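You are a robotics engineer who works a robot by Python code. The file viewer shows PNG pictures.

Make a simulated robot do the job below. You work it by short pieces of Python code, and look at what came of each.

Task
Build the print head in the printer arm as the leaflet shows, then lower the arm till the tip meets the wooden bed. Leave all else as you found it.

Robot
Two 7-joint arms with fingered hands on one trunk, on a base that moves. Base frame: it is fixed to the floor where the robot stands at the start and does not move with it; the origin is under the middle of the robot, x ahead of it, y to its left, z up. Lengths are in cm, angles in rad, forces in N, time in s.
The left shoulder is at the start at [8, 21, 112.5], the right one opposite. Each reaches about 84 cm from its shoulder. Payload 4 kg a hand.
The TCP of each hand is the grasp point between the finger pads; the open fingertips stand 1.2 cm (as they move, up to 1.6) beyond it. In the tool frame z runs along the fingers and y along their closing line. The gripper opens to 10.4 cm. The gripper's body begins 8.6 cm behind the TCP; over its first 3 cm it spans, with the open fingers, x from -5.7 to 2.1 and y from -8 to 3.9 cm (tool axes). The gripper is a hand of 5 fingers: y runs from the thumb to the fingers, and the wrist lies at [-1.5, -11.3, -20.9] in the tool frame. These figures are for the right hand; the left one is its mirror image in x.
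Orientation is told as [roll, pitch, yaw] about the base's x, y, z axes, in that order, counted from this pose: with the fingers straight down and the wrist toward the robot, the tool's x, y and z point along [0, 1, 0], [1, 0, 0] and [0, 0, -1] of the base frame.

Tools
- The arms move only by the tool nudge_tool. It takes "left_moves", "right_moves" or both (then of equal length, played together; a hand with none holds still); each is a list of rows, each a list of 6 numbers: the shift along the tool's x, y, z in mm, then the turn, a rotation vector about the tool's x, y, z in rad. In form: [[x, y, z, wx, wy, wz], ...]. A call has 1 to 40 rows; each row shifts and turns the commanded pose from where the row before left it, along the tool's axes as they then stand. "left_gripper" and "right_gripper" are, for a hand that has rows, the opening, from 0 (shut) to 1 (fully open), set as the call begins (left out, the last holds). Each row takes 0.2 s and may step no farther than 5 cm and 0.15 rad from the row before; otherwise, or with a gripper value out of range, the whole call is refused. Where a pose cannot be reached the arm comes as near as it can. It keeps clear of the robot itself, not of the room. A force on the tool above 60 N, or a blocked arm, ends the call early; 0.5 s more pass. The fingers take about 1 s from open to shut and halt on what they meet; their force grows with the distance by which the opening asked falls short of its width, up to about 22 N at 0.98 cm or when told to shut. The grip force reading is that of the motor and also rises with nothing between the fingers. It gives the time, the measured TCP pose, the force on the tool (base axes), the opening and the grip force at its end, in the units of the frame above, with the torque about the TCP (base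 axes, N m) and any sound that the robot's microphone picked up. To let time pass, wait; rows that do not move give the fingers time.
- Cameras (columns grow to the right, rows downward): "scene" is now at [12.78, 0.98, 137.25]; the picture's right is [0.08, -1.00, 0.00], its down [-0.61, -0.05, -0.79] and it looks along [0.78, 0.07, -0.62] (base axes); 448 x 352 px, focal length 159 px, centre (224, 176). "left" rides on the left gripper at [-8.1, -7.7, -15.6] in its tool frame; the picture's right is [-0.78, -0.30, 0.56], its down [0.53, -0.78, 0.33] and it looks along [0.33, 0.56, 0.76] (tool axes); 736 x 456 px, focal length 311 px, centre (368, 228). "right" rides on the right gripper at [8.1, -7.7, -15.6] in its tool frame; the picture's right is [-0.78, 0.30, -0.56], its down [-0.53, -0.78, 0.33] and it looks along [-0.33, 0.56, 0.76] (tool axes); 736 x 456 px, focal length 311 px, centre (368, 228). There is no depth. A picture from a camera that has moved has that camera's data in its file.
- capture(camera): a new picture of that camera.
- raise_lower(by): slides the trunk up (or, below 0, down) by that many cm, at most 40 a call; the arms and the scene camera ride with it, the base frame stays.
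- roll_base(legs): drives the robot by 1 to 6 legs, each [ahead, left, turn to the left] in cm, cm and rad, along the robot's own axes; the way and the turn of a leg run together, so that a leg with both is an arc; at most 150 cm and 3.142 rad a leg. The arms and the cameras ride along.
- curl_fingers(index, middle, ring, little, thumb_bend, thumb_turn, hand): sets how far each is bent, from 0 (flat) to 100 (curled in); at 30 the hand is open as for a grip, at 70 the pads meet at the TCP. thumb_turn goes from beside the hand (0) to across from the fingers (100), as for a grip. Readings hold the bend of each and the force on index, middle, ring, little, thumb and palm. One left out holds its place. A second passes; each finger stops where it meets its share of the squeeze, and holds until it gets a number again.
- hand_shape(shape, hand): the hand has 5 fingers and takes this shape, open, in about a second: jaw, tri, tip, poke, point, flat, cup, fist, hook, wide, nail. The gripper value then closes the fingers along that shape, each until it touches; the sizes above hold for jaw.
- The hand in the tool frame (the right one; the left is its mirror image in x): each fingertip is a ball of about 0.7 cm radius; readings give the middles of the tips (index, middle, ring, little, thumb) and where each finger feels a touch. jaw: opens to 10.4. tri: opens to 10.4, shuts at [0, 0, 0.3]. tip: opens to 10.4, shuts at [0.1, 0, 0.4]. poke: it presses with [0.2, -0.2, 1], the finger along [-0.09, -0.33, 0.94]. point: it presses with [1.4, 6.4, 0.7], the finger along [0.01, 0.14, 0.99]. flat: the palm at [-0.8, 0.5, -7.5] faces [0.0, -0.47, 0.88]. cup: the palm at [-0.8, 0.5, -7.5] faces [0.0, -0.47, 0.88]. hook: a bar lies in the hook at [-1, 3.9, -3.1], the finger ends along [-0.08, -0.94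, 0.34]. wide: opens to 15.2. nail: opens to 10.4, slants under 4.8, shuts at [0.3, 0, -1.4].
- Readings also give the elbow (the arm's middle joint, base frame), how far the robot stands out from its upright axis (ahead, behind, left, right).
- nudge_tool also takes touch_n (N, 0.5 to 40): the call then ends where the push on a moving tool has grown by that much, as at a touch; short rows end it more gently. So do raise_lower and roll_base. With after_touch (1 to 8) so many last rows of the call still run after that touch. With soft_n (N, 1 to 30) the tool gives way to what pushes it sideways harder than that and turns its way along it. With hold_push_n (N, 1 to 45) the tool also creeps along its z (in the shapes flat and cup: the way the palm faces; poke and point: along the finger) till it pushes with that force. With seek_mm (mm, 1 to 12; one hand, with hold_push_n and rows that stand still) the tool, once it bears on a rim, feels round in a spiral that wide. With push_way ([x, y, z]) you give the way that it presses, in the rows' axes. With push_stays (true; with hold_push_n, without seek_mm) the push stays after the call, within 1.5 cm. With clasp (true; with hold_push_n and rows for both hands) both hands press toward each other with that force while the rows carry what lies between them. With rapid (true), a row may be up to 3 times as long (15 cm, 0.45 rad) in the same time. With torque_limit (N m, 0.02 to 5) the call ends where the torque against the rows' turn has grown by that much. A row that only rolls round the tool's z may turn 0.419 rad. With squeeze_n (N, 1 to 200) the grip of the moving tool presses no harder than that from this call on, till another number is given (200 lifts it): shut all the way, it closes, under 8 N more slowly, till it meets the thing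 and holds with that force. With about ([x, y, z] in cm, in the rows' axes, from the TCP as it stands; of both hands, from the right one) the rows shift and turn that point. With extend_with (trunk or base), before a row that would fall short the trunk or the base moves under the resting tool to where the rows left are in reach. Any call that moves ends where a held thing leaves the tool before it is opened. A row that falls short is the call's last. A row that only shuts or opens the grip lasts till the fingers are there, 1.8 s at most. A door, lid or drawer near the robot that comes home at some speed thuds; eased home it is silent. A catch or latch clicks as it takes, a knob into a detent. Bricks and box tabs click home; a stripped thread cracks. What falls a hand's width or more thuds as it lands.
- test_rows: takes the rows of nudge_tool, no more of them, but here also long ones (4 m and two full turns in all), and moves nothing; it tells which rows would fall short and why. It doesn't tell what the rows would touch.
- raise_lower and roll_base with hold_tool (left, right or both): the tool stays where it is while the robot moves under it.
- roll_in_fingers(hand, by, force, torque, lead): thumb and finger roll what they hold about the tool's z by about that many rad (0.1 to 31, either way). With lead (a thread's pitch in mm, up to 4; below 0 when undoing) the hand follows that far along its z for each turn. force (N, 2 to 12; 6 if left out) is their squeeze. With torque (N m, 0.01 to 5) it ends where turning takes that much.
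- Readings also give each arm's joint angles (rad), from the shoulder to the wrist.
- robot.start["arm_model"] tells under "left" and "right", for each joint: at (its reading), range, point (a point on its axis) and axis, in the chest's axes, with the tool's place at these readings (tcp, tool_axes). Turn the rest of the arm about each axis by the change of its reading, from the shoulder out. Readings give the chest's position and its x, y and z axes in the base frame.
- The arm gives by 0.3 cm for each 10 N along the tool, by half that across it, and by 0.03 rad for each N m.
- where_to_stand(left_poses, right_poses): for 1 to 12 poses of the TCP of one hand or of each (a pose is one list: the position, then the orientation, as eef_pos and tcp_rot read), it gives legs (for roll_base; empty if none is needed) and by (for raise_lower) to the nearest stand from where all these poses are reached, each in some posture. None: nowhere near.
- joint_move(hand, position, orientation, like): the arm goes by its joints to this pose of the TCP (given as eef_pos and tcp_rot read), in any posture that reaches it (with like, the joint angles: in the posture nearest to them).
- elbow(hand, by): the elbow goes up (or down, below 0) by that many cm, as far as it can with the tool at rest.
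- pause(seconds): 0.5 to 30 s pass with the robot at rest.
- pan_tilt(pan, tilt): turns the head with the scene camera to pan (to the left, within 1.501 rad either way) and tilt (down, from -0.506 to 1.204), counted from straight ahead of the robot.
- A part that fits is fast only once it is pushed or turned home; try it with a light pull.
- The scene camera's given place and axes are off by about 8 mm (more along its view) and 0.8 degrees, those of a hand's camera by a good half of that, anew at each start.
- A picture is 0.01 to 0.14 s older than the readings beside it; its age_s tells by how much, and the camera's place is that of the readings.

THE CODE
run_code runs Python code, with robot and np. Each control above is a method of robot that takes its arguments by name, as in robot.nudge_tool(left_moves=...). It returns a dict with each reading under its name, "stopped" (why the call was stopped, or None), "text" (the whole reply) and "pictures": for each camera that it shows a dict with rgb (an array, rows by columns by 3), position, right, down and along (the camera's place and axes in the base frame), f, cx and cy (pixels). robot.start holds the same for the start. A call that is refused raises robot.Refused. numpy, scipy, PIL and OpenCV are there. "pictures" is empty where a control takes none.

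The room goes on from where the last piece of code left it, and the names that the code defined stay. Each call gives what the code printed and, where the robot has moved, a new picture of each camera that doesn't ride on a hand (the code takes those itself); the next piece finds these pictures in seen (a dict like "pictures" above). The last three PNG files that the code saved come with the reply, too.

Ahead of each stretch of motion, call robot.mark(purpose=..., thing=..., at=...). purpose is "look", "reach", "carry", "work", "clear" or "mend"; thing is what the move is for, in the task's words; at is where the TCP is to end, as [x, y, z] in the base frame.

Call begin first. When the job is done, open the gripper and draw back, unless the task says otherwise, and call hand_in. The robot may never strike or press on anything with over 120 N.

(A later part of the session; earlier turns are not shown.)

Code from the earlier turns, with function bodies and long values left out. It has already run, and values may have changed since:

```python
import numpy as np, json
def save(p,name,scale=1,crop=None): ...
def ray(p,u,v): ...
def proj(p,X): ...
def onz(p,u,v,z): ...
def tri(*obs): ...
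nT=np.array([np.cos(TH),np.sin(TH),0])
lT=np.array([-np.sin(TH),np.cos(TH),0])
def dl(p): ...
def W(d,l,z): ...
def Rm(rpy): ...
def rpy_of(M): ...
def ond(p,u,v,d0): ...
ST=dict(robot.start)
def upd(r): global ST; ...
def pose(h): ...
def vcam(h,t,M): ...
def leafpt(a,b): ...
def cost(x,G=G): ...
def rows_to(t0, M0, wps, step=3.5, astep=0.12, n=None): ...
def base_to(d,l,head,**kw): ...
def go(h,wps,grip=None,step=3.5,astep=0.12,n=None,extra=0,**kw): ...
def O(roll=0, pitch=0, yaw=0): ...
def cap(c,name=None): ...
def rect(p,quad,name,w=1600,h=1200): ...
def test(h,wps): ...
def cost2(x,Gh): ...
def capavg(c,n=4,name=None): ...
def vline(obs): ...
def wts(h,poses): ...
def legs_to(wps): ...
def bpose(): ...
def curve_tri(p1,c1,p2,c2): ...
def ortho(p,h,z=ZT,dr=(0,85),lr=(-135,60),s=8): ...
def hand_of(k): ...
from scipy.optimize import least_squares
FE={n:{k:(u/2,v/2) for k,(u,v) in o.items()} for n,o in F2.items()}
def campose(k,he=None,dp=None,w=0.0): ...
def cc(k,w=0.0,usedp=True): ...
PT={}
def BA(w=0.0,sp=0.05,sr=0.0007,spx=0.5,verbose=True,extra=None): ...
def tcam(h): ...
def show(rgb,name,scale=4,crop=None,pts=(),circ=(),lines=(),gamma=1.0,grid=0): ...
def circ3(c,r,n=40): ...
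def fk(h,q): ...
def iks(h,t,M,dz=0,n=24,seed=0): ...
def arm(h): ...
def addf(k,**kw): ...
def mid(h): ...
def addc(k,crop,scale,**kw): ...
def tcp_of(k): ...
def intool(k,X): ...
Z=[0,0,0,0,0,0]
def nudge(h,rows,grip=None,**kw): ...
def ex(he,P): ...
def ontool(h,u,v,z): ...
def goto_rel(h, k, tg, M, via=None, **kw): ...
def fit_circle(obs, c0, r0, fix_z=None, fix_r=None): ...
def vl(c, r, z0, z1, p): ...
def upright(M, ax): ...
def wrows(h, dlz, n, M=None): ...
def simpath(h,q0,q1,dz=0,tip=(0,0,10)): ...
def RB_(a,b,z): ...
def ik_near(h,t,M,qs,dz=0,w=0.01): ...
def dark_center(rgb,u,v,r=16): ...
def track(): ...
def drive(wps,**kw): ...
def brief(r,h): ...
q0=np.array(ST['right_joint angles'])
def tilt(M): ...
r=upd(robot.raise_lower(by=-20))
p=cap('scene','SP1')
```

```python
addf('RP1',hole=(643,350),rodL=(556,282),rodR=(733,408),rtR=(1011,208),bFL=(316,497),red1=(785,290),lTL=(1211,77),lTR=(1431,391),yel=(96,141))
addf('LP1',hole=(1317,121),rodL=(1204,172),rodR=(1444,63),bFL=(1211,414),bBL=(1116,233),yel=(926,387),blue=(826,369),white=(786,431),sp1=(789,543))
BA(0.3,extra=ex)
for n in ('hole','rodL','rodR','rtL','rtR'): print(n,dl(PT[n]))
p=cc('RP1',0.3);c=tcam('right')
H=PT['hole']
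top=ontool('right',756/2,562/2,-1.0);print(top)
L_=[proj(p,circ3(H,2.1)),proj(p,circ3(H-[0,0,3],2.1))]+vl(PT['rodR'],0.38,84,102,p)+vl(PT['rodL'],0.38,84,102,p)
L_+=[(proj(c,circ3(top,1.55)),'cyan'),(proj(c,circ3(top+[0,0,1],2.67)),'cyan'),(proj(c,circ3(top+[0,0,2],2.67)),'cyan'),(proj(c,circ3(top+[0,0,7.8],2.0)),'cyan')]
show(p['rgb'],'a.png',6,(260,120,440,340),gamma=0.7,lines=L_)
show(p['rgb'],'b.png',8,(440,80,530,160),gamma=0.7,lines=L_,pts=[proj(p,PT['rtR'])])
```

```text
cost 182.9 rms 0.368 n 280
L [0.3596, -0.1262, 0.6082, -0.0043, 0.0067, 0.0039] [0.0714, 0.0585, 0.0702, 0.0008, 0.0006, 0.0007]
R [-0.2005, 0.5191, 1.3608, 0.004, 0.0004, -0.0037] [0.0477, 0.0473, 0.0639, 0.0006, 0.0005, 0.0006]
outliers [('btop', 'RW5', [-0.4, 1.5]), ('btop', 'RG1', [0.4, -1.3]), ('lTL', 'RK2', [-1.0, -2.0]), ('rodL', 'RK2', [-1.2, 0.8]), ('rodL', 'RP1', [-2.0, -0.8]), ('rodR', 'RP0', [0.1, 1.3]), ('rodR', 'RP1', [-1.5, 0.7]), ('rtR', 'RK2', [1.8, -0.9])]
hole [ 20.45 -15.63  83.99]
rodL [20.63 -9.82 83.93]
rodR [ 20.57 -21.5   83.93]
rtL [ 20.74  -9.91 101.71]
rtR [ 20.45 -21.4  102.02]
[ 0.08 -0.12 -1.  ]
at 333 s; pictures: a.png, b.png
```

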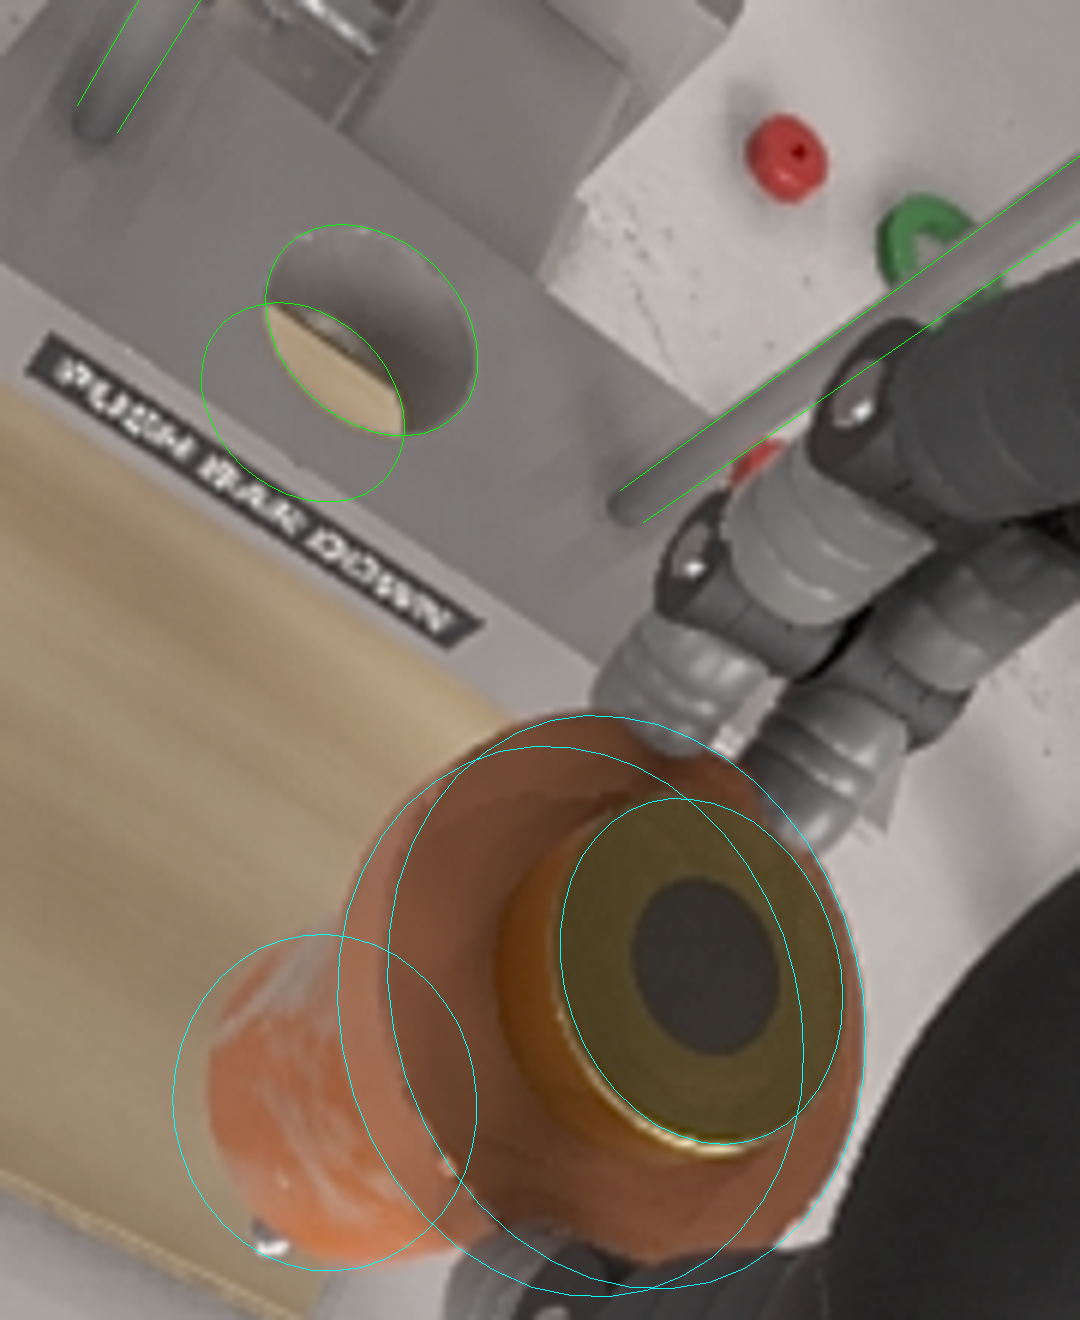

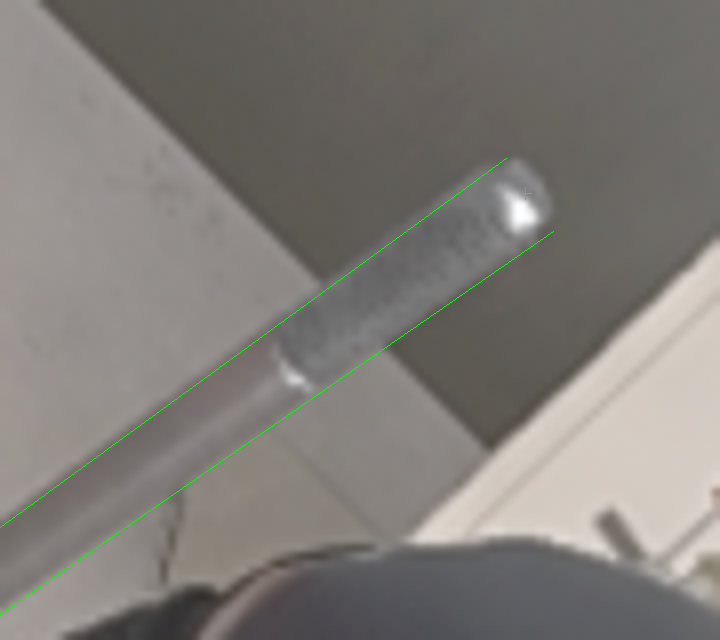

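```python
H=PT['hole'].copy()
M=O(-0.058,0,0)
zax=M[:,2]
def on_axis(zt,M,P0,off):
    # TCP place such that the held axis (through tool point off, along tool z) passes through P0
    s=(zt-P0[2])/M[2,2];return P0+M[:,2]*s-M@np.array([off[0],off[1],0])
P0=H-[0,0,1.3]
tg=on_axis(95.0,M,P0,top);print(dl(tg))
r=goto_rel('right','RP1',tg,M,via=[(tg-nT*9+[0,0,0.8],M)],step=2.5);arm('right')
p=capavg('right',3,'RP2');save(p,'r.png',2)
```

```text
[ 20.57 -14.99  95.  ]
right stop:  | dlz [ 20.54 -14.96  95.1 ] rot [-0.061, -0.005, 0.003] F [-0.9, -0.9, -2.8] M [0.01, -0.01, 0.01] open 4.17 grip 15.4 t 335.2
   right_touch : [[0.87, 2.42, 0.48], [-0.69, 2.34, 0.45], None, None, [0.03, -2.65, 0.29]]
  q [-0.473, 0.831, 0.422, 1.192, -0.56, -1.342, 0.257] elbow [-17.55 -22.71 103.26] chest z 124.76 tips [[0.89, 2.77, 0.34], [-0.94, 2.68, 0.41], [-2.55, -0.38, -6.68], [-3.68, -0.58, -7.24], [-0.09, -3.26, 0.3]] ff [7.9, 6.0, 0.1, 0.0, 13.5, 0.1]
at 335 s; pictures: scene, r.png
```

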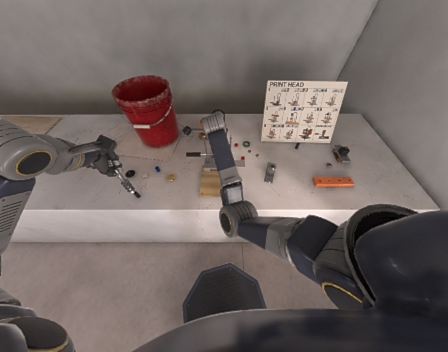

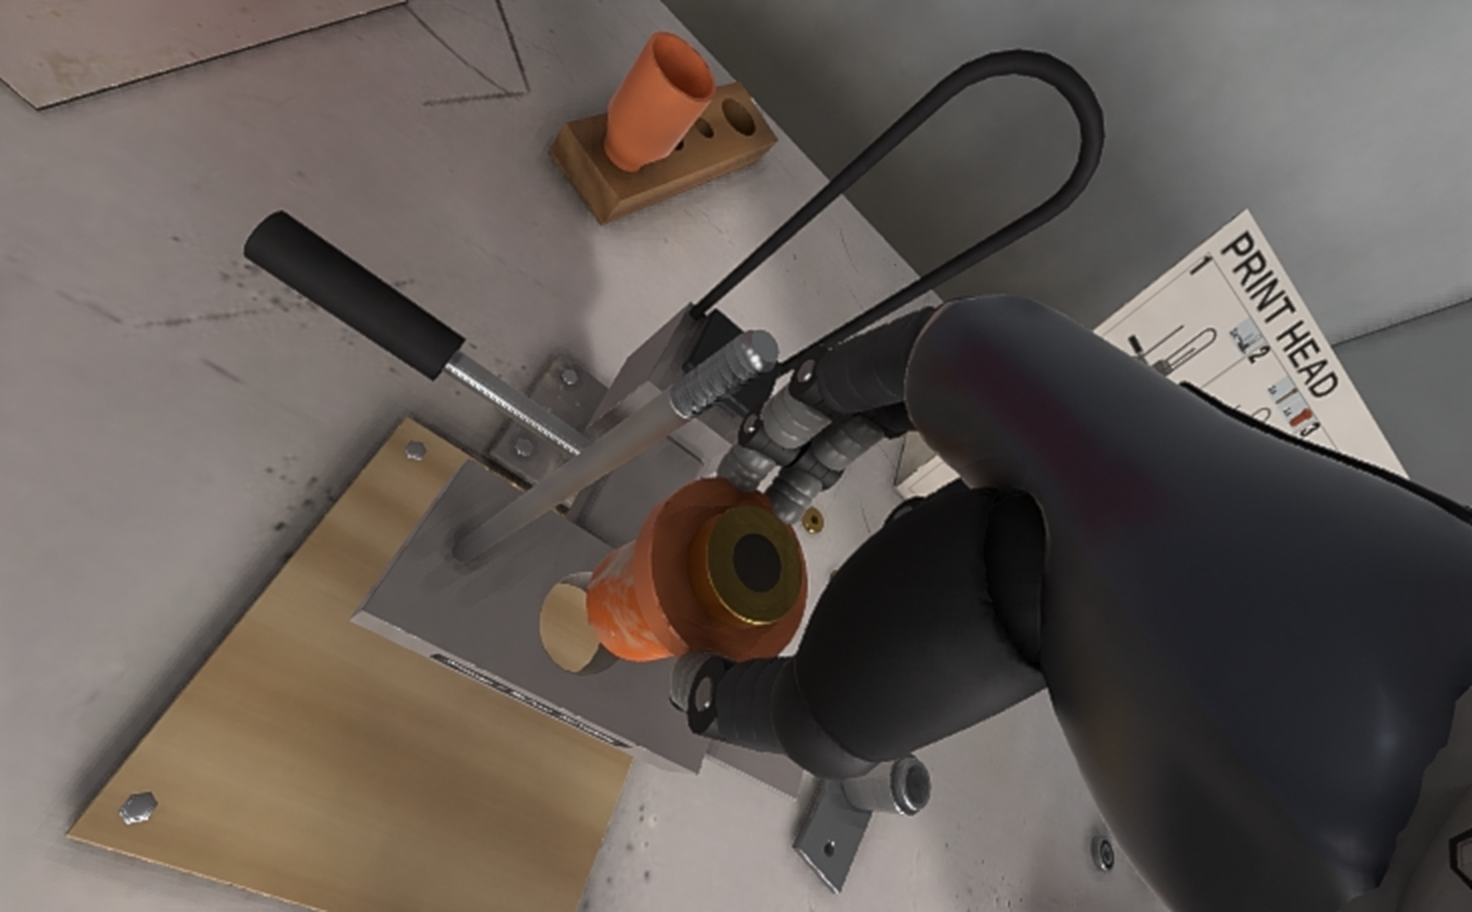

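```python
from scipy.ndimage import map_coordinates,gaussian_filter
def edge_pts(rgb,uv,nrm,rng=2.5,thr=4):
    g=gaussian_filter(np.asarray(rgb).astype(float),(0.5,0.5,0));s=np.arange(-rng,rng+0.01,0.125);out=[];wt=[]
    for q,n in zip(uv,nrm):
        P_=q+s[:,None]*n;val=np.stack([map_coordinates(g[...,k],[P_[:,1]-0.5,P_[:,0]-0.5],order=1) for k in range(3)],1)
        gr=np.linalg.norm(gaussian_filter(np.gradient(val,s,axis=0),(3,0)),axis=1);i=gr.argmax()
        out.append(q+s[i]*n);wt.append(gr[i] if 1<i<len(s)-2 and gr[i]>thr else 0)
    return np.array(out),np.array(wt)
def arcpts(c,r,a0,a1,n):
    a=np.radians(np.linspace(a0,a1,n));return np.asarray(c)+r*np.c_[np.cos(a),np.sin(a),0*a]
def fit_edge(cam,rgb,c,r,arcs=((0,355),),free='xy',rng=2.5,vis=None,thr=4):
    # level circle in cam's frame; free: any of x,y,z,r
    x=np.r_[c,r].astype(float);idx=['xyzr'.index(k) for k in free]
    for it in range(3):
        X=np.vstack([arcpts(x[:3],x[3],a,b,max(4,int(abs(b-a)/5))) for a,b in arcs]);uv=proj(cam,X)
        rad=(X-x[:3]);tan=np.c_[-rad[:,1],rad[:,0],0*rad[:,0]];T=proj(cam,X+0.01*tan)-uv;T/=np.linalg.norm(T,axis=1,keepdims=True);N=np.c_[T[:,1],-T[:,0]]
        E,w=edge_pts(rgb,uv,N,rng if it==0 else min(rng,1.5),thr);ok=w>0
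        if vis is not None: ok&=np.array([vis(*q) for q in uv])
        U=rad/x[3]
        def f(y):
            z=x.copy();z[idx]=y;return ((proj(cam,z[:3]+U*z[3])-E)*N).sum(1)[ok]
        s=least_squares(f,x[idx],loss='cauchy',f_scale=0.3);x[idx]=s.x
    return x[:3],x[3],float(np.median(np.abs(s.fun))),int(ok.sum()),E[ok]
addf('RP2',bFL=(138,807),bBL=(415,450),cBL=(569,376),cFL=(523,447),hop=(684,66),lTL=(1247,209),bhN=(829,848),btop=(914,785),bear=(1106,852),w1b=(814,520),rtL=(764,348))
FE['rodL'].pop('RP1');FE['rodR'].pop('RP1')
BA(0.3,extra=ex,verbose=False)
p=cc('RP2',0.3)
hc,hr,e,n,E=fit_edge(p,p['rgb'],PT['hole'],2.1,free='xy',vis=lambda u,v:u<293 or (v>329 and u<308) or (v<290 and u<297));print(dl(hc),hr,e,n,dl(PT['hole']))
print('hole in tool',intool('RP2',hc))
c=tcam('right')
tc,tr_,e,n,E2=fit_edge(c,p['rgb'],top,0.8,free='xyr');print(tc,tr_,e,n)
fc,fr,e,n,E3=fit_edge(c,p['rgb'],top+[0,0,1],1.55,free='xy',vis=lambda u,v:u<356 and v>275);print(fc,fr,e,n)
bc,br,e,n,E4=fit_edge(c,p['rgb'],top+[0,0,7.0],2.0,free='xyr',vis=lambda u,v:u<316 and (v>285));print(bc,br,e,n)
show(p['rgb'],'a.png',8,(255,230,415,350),gamma=0.7,pts=[(*q,'yellow') for q in np.vstack([E,E2,E3,E4])][::2],lines=[proj(p,circ3(hc,2.1)),(proj(c,circ3(bc,br)),'cyan')])
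```

```text
cost 176.2 rms 0.352 n 289
[ 20.49 -15.64  83.99] 2.1 0.1305854439729462 42 [ 20.46 -15.64  83.99]
hole in tool [-0.04 -0.05 11.1 ]
[ 0.02 -0.08 -1.  ] 0.7942677675480954 0.11668335349568229 71
[ 0.11 -0.12  0.  ] 1.55 0.1669977146299544 13
[ 0.06 -0.05  6.  ] 2.0426418624277662 0.11274120667304308 20
at 335 s; pictures: a.png
```

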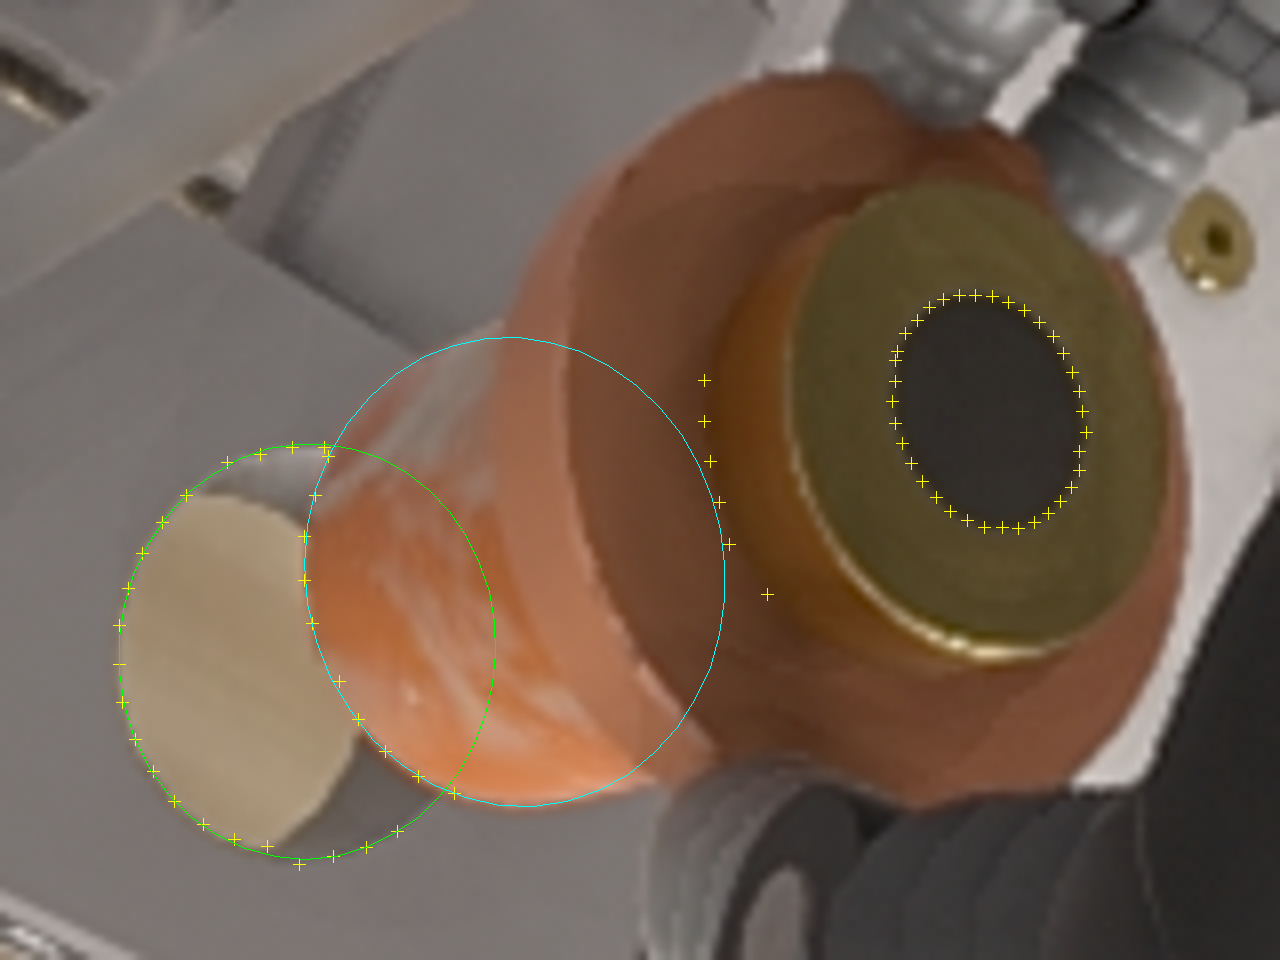

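```python
r=nudge('right',[[-0.9,0,10,0,0,0]]+[[0,0,5,0,0,0]]*19,touch_n=5);arm('right')
p=capavg('right',2,'RP3');show(p['rgb'],'a.png',5,(240,190,440,380),gamma=0.7)
```

```text
right stop: stopped in row 20 (right hand): the force on the tool changed by as mu | dlz [ 20.62 -15.52  84.89] rot [-0.056, -0.006, 0.004] F [0.2, 0.4, -1.0] M [0.01, -0.02, 0.02] open 4.16 grip 15.0 t 340.2
   right_touch : [[0.89, 2.48, 0.54], [-0.78, 2.37, 0.3], None, None, [-0.01, -2.66, 0.29]]
  q [-0.466, 0.702, 0.464, 1.042, -0.557, -1.079, 0.344] elbow [-19.61 -24.67 100.8 ] chest z 124.79 tips [[0.89, 2.77, 0.34], [-1.03, 2.66, 0.39], [-2.55, -0.38, -6.68], [-3.68, -0.58, -7.24], [-0.09, -3.26, 0.3]] ff [9.7, 5.8, 0.0, 0.1, 13.9, 0.0]
at 340 s; pictures: scene, a.png
```

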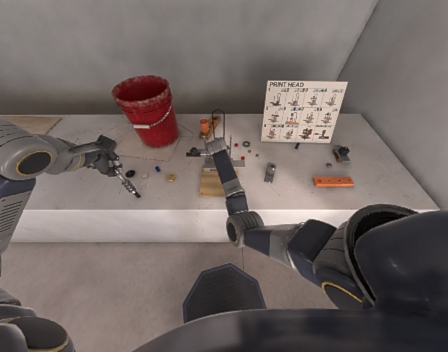

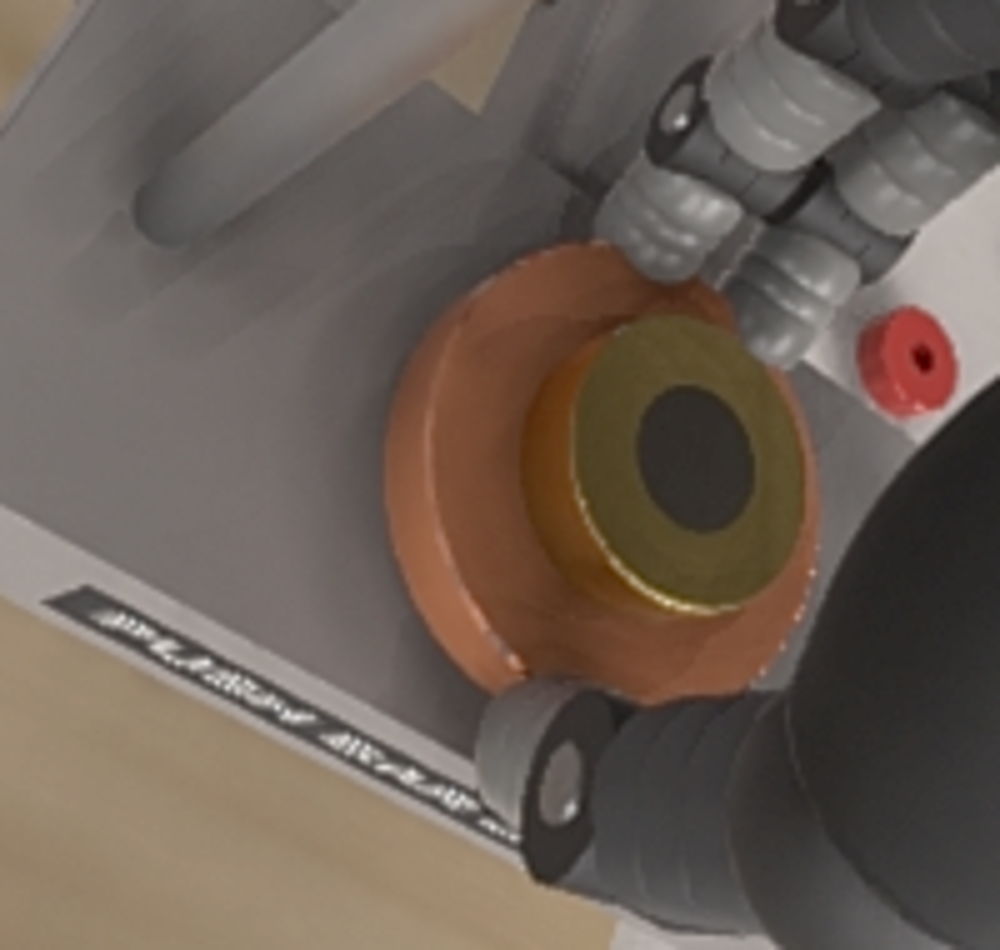

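```python
robot.mark(purpose='clear',thing='orange sleeve with nozzle',at=list(W(20,-14.3,104)))
r=nudge('right',[Z,Z],grip=0.62)
cap('right','RP4')
t,M=pose('right')
r=go('right',[(t+[0,0,2]+lT*0.2,M),(t+[0,0,6]+lT*1.2,M)],step=2)
p=capavg('right',3,'RP5');save(p,'r.png',2)
```

```text
right stop:  | dlz [ 20.57 -15.63  84.9 ] rot [-0.061, -0.003, 0.004] F [0.4, -0.2, -0.5] M [-0.01, 0.04, 0.03] open 6.53 grip 0.1 t 341.9
   right_mean force : [0.04, -0.2, 0.44]
right stop:  | dlz [ 20.53 -14.46  90.79] rot [-0.061, -0.003, 0.004] F [-0.1, -0.1, -0.8] M [-0.02, -0.02, -0.01] open 6.52 grip 0.1 t 343.4
at 343 s; pictures: scene, r.png
```

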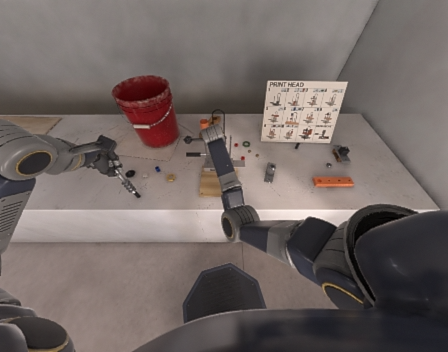

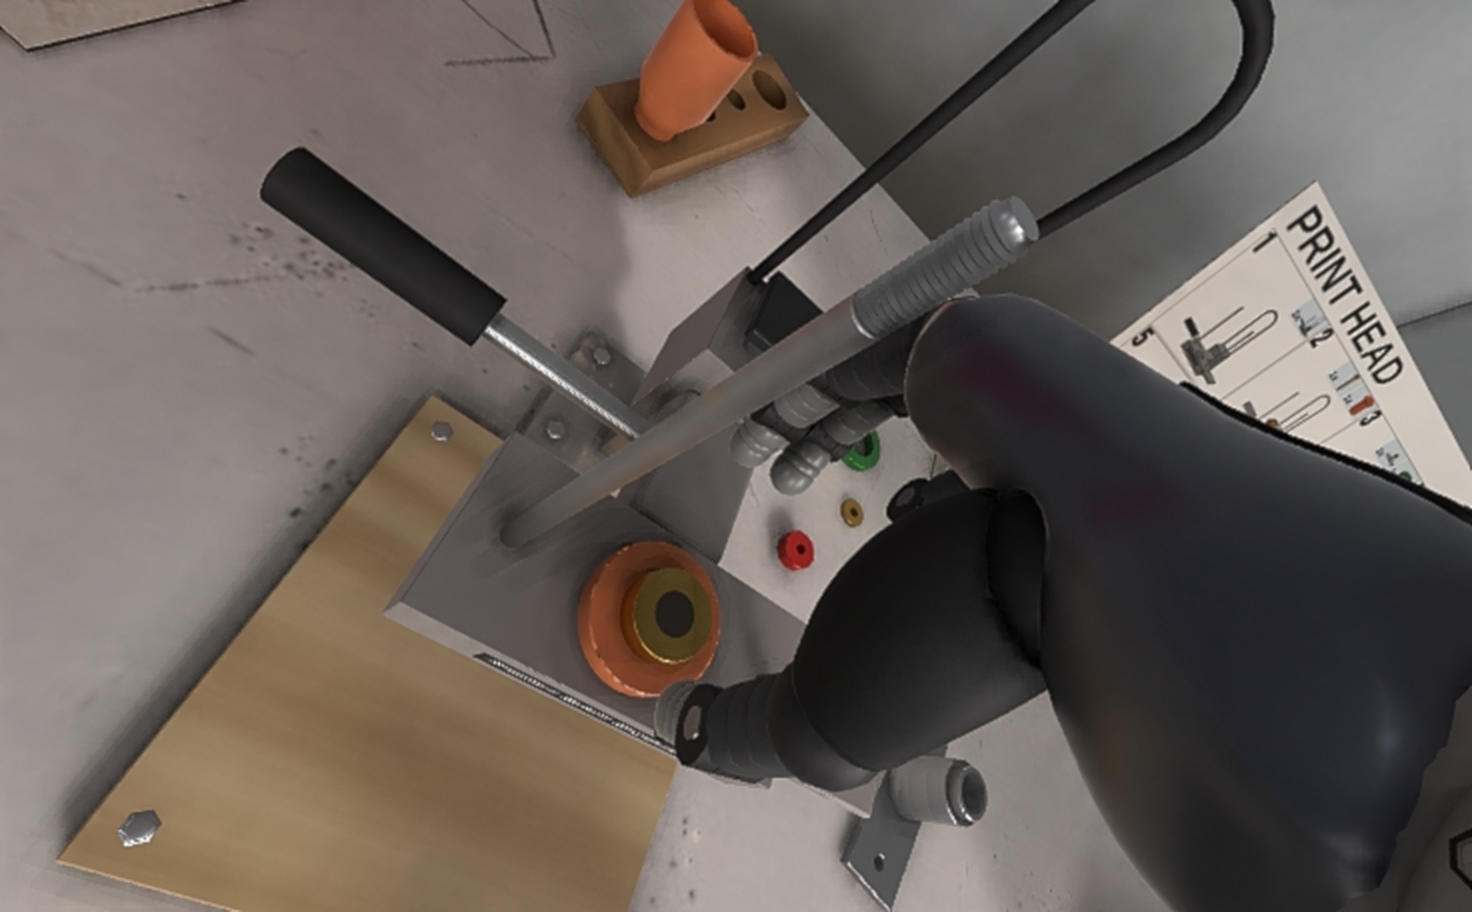

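```python
addf('RP5',bFL=(139,828),bBL=(442,431),cBL=(601,355),cFL=(555,429),lTL=(1316,182),bhN=(879,862),btop=(971,794),w1b=(853,512),red2=(801,549))
addf('RP2',armFL=(352,619));addf('RP1',armFL=(471,333));addf('LP1',armFL=(1197,246));addf('LP0',armFL=(1195,371));addf('LA',armFL=(1172,549));addf('L',armFL=(1111,276))
BA(0.3,extra=ex,verbose=False)
p=cc('RP5',0.3)
def onaxis(p,u,v,xy):
    o,d=ray(p,u,v);s=((np.asarray(xy)[:2]-o[:2])@d[:2])/(d[:2]@d[:2]);X=o+s*d;return dl(X),round(float(np.linalg.norm(X[:2]-np.asarray(xy)[:2])),2)
print('arm corner',dl(PT['armFL']),onaxis(p,385/2,613/2,PT['armFL']))
print('rod top',dl(PT['rtL']),onaxis(p,1016/2,219/2,PT['rtL']),dl(tri((p,1016/2,219/2),(cc('RP2',.3),764/2,348/2),(cc('LP0',.3),1206/2,189/2))[0]))
nc,nr,e,n,E=fit_edge(p,p['rgb'],PT['hole']+[0,0,1.9],0.795,free='xyz');print('nozzle top',dl(nc),e,onaxis(p,*proj(p,nc),PT['hole']))
```

```text
cost 185.7 rms 0.353 n 304
arm corner [17.19 -8.12 81.13] (array([17.2 , -8.1 , 80.99]), 0.02)
rod top [ 20.74  -9.91 101.79] (array([ 20.77,  -9.85, 101.89]), 0.07) [ 20.62  -9.83 101.93]
nozzle top [ 20.42 -15.67  85.74] 0.11857799393898208 (array([ 20.42, -15.67,  85.75]), 0.06)
at 343 s; pictures: none, as the robot has not moved
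```

```python
G2=PT['g2'];M=O(-0.07,0,0)
robot.mark(purpose='reach',thing='green ring',at=list(G2))
r=go('right',[(W(20.5,-14.4,101),M),(W(21,-16,105),M),(W(26,-30,104.5),M),(W(33,-34,93),M)],step=4);arm('right')
r=drive([(-30,-18.8,0.25)])
r=upd(robot.raise_lower(by=-12));brief(r,'right');arm('right')
p=capavg('right',2,'RQ1');save(p,'r.png',2)
```

```text
right stop:  | dlz [ 32.86 -33.55  93.16] rot [-0.066, -0.001, -0.005] F [-0.1, 0.2, 0.1] M [-0.01, -0.01, -0.02] open 6.52 grip 0.0 t 346.7
  q [0.01, 1.052, 0.497, 0.726, -0.435, -1.056, -0.105] elbow [ -8.12 -30.7  108.4 ] chest z 124.76 tips [[1.0, 3.88, 0.49], [-0.82, 3.87, 0.38], [-2.44, -0.71, -5.56], [-3.55, -0.89, -6.18], [0.0, -4.13, 0.24]] ff [0.1, 0.0, 0.0, 0.0, 0.1, 0.1]
base stop: None [-30.233, -19.39, 0.246] [79.0, 27.0, 52.0, 39.6] t 348.8 
right stop:  | dlz [ 47.65 -34.24  81.29] rot [-0.065, -0.005, -0.009] F [0.4, -0.8, -0.7] M [-0.01, -0.01, 0.0] open 6.52 grip 0.1 t 350.8
  q [0.01, 1.056, 0.499, 0.724, -0.436, -1.056, -0.106] elbow [  6.94 -30.97  96.41] chest z 112.71 tips [[1.0, 3.88, 0.49], [-0.82, 3.87, 0.38], [-2.44, -0.71, -5.56], [-3.55, -0.89, -6.18], [0.0, -4.13, 0.24]] ff [0.0, 0.1, 0.1, 0.0, 0.1, 0.1]
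at 351 s; pictures: scene, r.png
```

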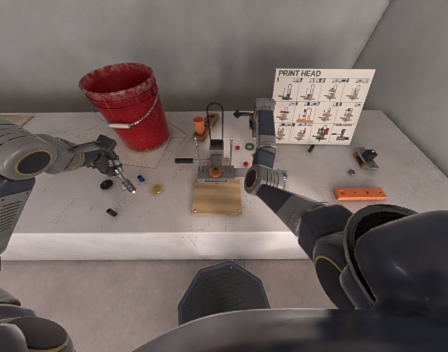

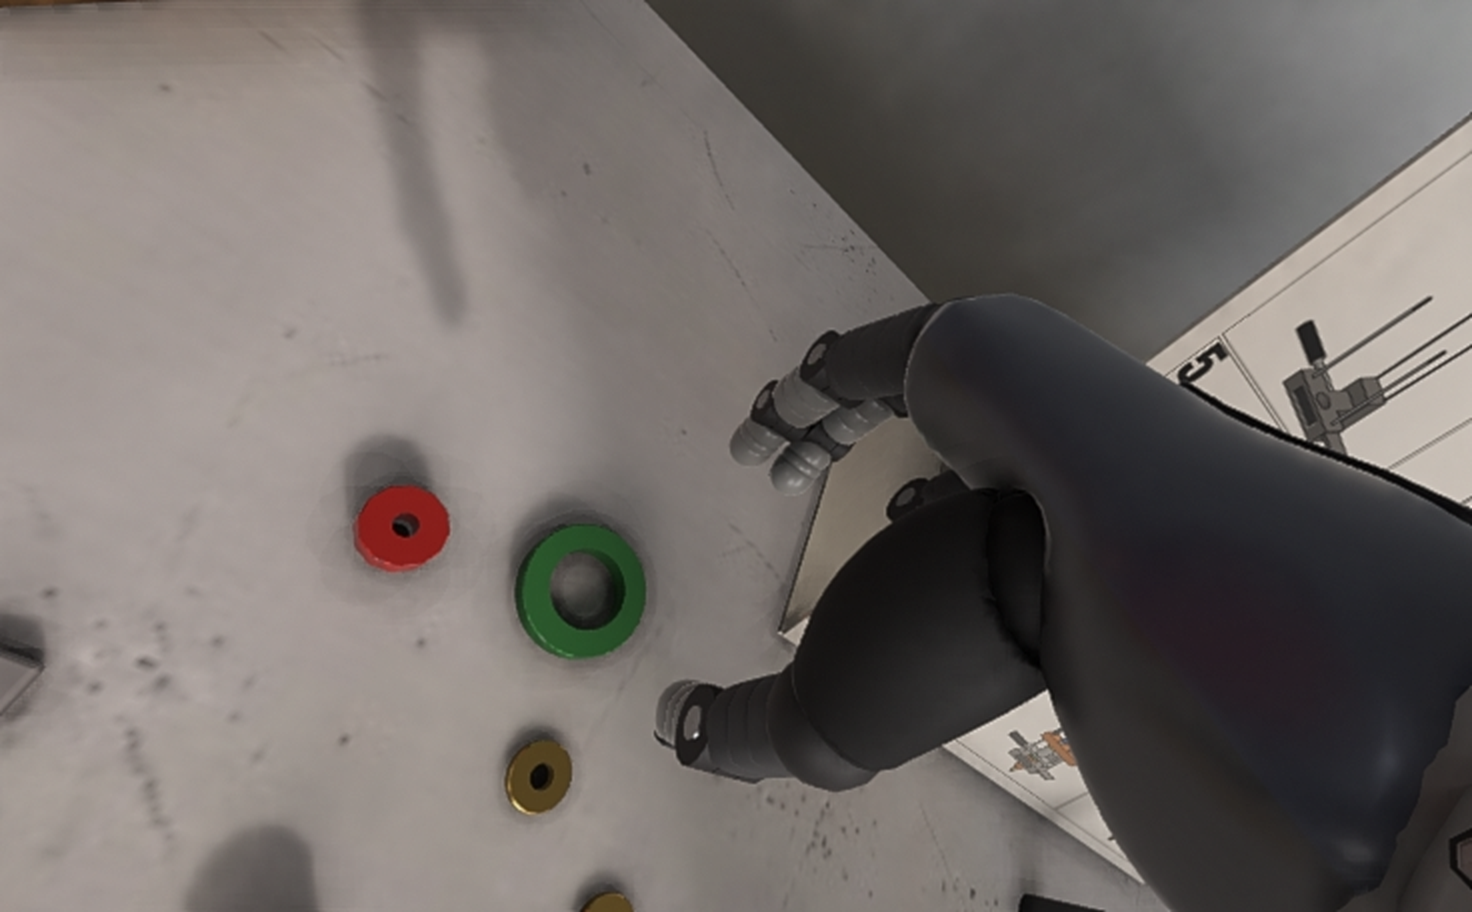

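```python
addf('RQ1',red1=(405,525),g2=(587,590),w1b=(541,775))
BA(0.3,extra=ex,verbose=False);G2=PT['g2'];print(dl(G2))
p=cc('RQ1',0.3)
gc,gr,e,n,E=fit_edge(p,p['rgb'],[*G2[:2],71.12],1.6,free='xyr');print(dl(gc),gr,e)
M=O(-0.07,0,0);tg=gc-M@np.array([0.02,-0.12,0.15]);tg[2]=71.42
r=goto_rel('right','RQ1',tg,M,via=[(tg+[0,0,4],M),(tg+[0,0,1],M)],step=2.2);arm('right')
p=cap('right','RQ2');print(intool('RQ2',gc));show(p['rgb'],'a.png',4,(270,180,480,400),gamma=0.7)
```

```text
cost 187.8 rms 0.354 n 307
[ 48.55 -34.02  71.02]
[ 48.58 -34.04  71.12] 1.646976421920276 0.11567336221758277
right stop:  | dlz [ 48.89 -33.93  71.41] rot [-0.069, 0.001, -0.002] F [0.3, 0.1, 1.0] M [-0.04, 0.03, 0.0] open 6.52 grip 0.0 t 353.3
  q [0.101, 1.061, 0.463, 0.354, -0.473, -0.733, -0.003] elbow [  7.39 -32.79  96.52] chest z 112.71 tips [[1.0, 3.88, 0.49], [-0.82, 3.87, 0.38], [-2.44, -0.71, -5.56], [-3.55, -0.89, -6.18], [0.0, -4.13, 0.24]] ff [0.1, 0.0, 0.1, 0.0, 0.0, 0.0]
[ 0.06 -0.21  0.32]
at 353 s; pictures: scene, a.png
```

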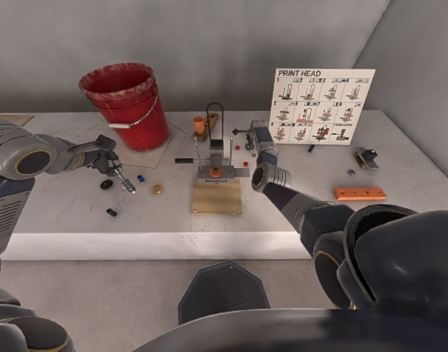

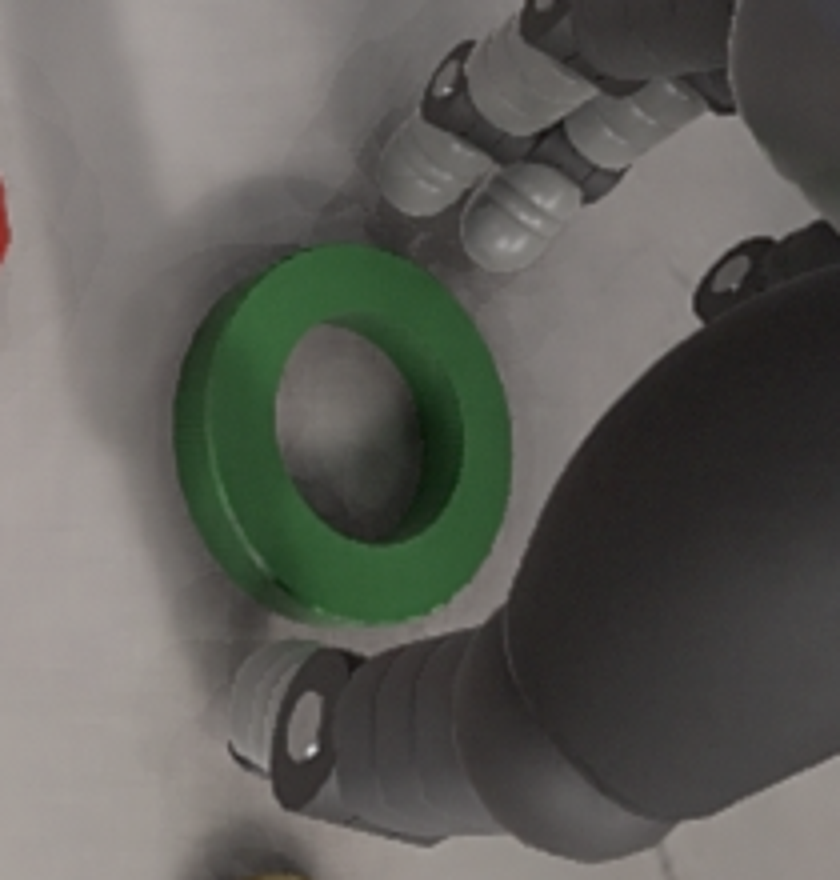

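```python
robot.mark(purpose='carry',thing='green ring',at=list(PT['hole']+[0,0,2]))
r=nudge('right',[[0.5,-0.7,1.3,0,0,0]]);arm('right')
r=nudge('right',[Z,Z],grip=0,squeeze_n=8);arm('right')
r=nudge('right',[[0,0,-8,0,0,0]]*3);arm('right')
p=capavg('right',2,'RQ3');show(p['rgb'],'a.png',4,(270,180,480,400),gamma=0.7)
```

```text
right stop:  | dlz [ 48.62 -34.11  71.21] rot [-0.069, 0.001, -0.002] F [-0.2, 0.8, 0.0] M [0.04, 0.03, 0.01] open 6.52 grip 0.1 t 353.8
  q [0.101, 1.056, 0.463, 0.354, -0.473, -0.731, -0.003] elbow [  7.05 -33.33  96.54] chest z 112.71 tips [[1.0, 3.88, 0.49], [-0.82, 3.87, 0.38], [-2.44, -0.71, -5.56], [-3.55, -0.89, -6.18], [0.0, -4.13, 0.24]] ff [0.0, 0.0, 0.0, 0.1, 0.0, 0.0]
right stop:  | dlz [ 48.64 -34.11  71.25] rot [-0.067, -0.001, 0.0] F [0.4, 0.7, 0.7] M [0.0, -0.02, -0.01] open 4.65 grip 7.6 t 355.3
   right_mean force : [-0.31, 0.05, 0.05]
   right_touch : [[0.74, 2.52, 0.53], [-0.7, 2.28, 0.4], None, None, [0.11, -2.81, 0.31]]
  q [0.101, 1.056, 0.464, 0.354, -0.473, -0.731, -0.003] elbow [  7.05 -33.33  96.54] chest z 112.71 tips [[0.82, 2.96, 0.34], [-0.89, 2.9, 0.48], [-2.5, -0.68, -5.77], [-3.58, -0.78, -6.53], [-0.07, -3.28, 0.33]] ff [4.5, 3.3, 0.0, 0.0, 7.1, 0.0]
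right stop:  | dlz [ 48.59 -33.88  73.62] rot [-0.067, 0.001, 0.0] F [0.6, -0.4, -1.1] M [-0.01, -0.03, 0.02] open 4.58 grip 8.1 t 356.4
   right_touch : [[0.82, 2.37, 0.39], [-0.69, 2.34, 0.34], None, None, [0.13, -2.82, 0.27]]
  q [0.077, 1.052, 0.468, 0.449, -0.452, -0.812, -0.031] elbow [  7.16 -32.02  96.1 ] chest z 112.71 tips [[0.92, 2.8, 0.46], [-0.95, 2.81, 0.42], [-2.56, -0.57, -6.51], [-3.75, -0.58, -7.02], [-0.01, -3.46, 0.28]] ff [4.3, 3.6, 0.0, 0.0, 7.8, 0.0]
at 356 s; pictures: scene, a.png
```

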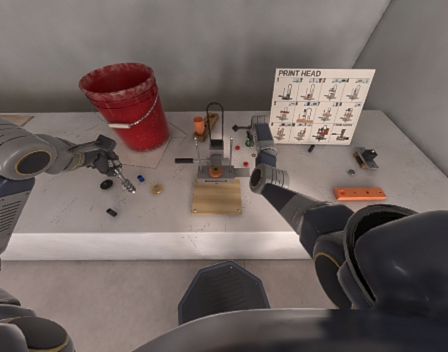

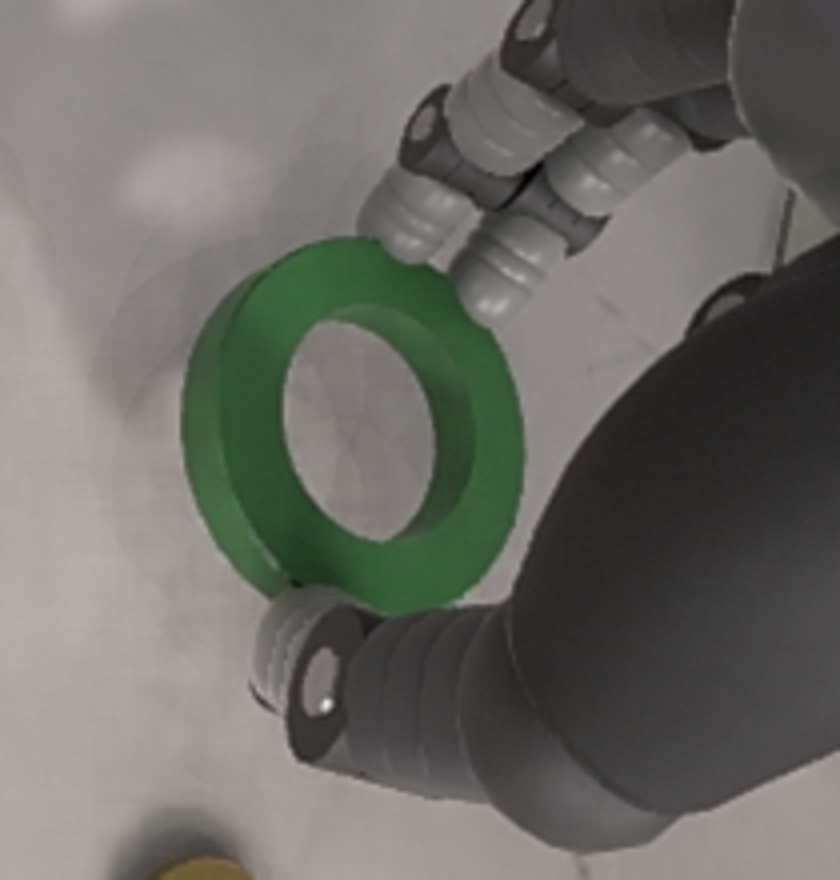

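```python
r=upd(robot.raise_lower(by=13))
N0=W(20.45,-15.65,85.78)
M=O(-0.07,0,0)
ring=np.array([0.02,-0.15,0.15])
tg=N0+[0,0,2.0]-M@ring
wp=[(W(36,-34,99),M),(W(24,-26,105),M),(W(20.6,-15.3,104.6),M),(W(20.6,-14.9,98),M),(tg+[0,0,3]+lT*0.3,M),(tg,M)]
r=test('right',wp)
if 'every row' in r['text']:
    r=go('right',wp,step=3.2);arm('right')
    p=capavg('right',3,'RQ4');show(p['rgb'],'a.png',5,(250,190,450,380),gamma=0.7)
```

```text
every row is in reach
right fingertips at the last pose, as now bent (base frame): [[72.3, 11.2, 87.5], [72.9, 9.6, 87.6], [70.3, 7.4, 94.7], [70.5, 6.2, 95.2], [66.8, 8.2, 87.7]]
right stop:  | dlz [ 20.64 -15.62  87.87] rot [-0.071, -0.001, 0.0] F [0.3, -0.2, 0.1] M [-0.02, 0.0, -0.01] open 4.56 grip 8.0 t 363.3
   right_touch : [[0.82, 2.42, 0.39], [-0.73, 2.29, 0.27], None, None, [0.12, -2.82, 0.36]]
  q [-0.719, 0.318, 0.346, 1.634, -0.513, -1.41, 0.529] elbow [-14.07 -30.67  96.65] chest z 125.62 tips [[0.92, 2.8, 0.46], [-0.95, 2.81, 0.42], [-2.5, -0.4, -6.54], [-3.75, -0.58, -7.02], [-0.01, -3.46, 0.28]] ff [4.1, 3.8, 0.0, 0.0, 7.5, 0.1]
at 363 s; pictures: scene, a.png
```

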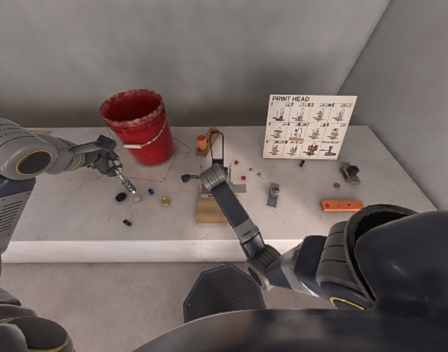

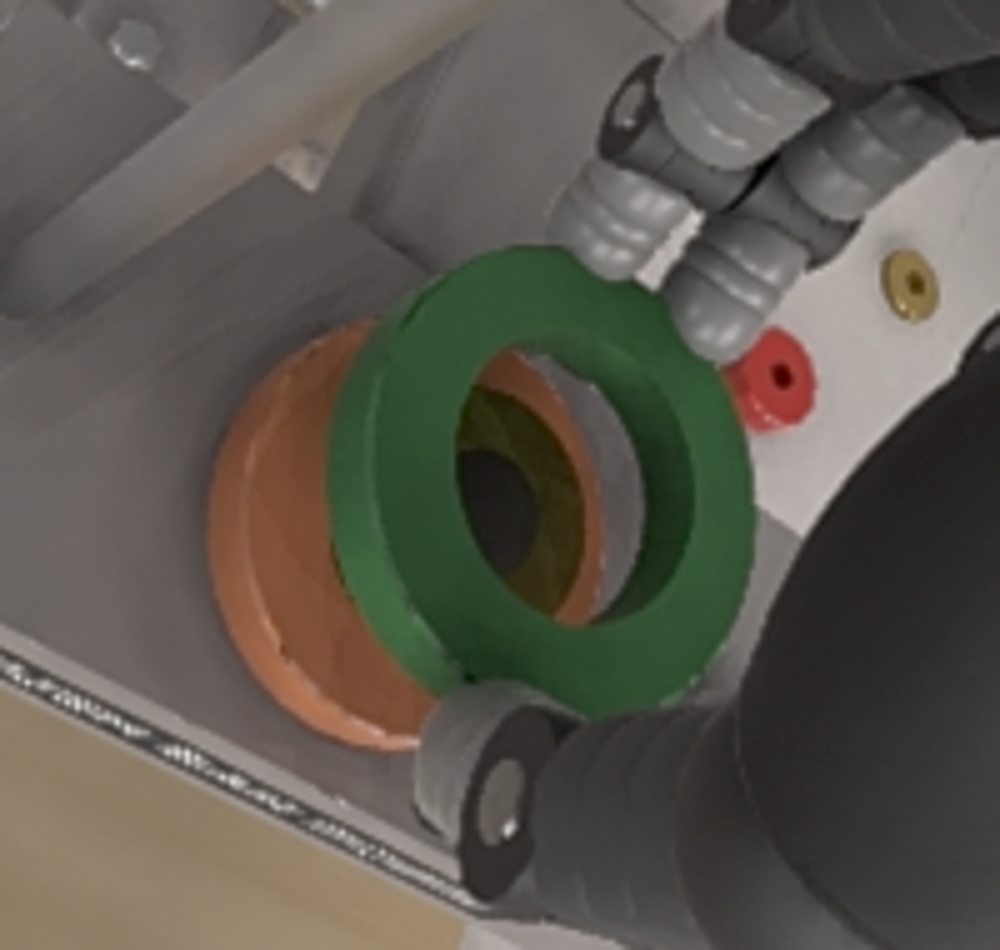

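```python
p=cc('RQ4',0.3);t,M=tcp_of('RQ4')
g0=t+M@ring
gc,gr,e,n,E=fit_edge(p,p['rgb'],g0,1.65,free='xyz');print('ring',dl(gc),e,n,M.T@(gc-t))
gc,gr,e,n,E=fit_edge(p,p['rgb'],[*gc[:2],g0[2]],1.65,free='xy');print('ring',dl(gc),e,n,M.T@(gc-t))
nc,nr,e,n,E2=fit_edge(p,p['rgb'],N0,1.55,free='xy',vis=lambda u,v:u>346 and v<312,rng=3);print('noz',dl(nc),e,n)
sc,sr,e,n,E3=fit_edge(p,p['rgb'],N0-[0,0,1.8],2.67,free='xy',vis=lambda u,v:(u<300 and v>285) or (v>325 and u<330),rng=3);print('sleeve',dl(sc),e,n)
show(p['rgb'],'a.png',8,(285,225,415,350),gamma=0.6,lines=[proj(p,circ3(gc,1.65)),proj(p,circ3(gc,2.63)),proj(p,circ3(gc-[0,0,1],1.65)),(proj(p,circ3(nc,1.55)),'cyan'),(proj(p,circ3(nc,0.795)),'cyan'),(proj(p,circ3(sc,2.67)),'yellow')])
```

```text
ring [ 20.42 -15.3   88.09] 0.15307183231831395 59 [ 0.22 -0.21 -0.14]
ring [ 20.53 -15.44  87.82] 0.27938272281601295 50 [ 0.09 -0.1   0.14]
noz [ 20.45 -15.6   85.78] 0.13234390983931746 28
sleeve [ 20.4  -15.48  83.98] 0.1155761886066605 19
at 363 s; pictures: a.png
```

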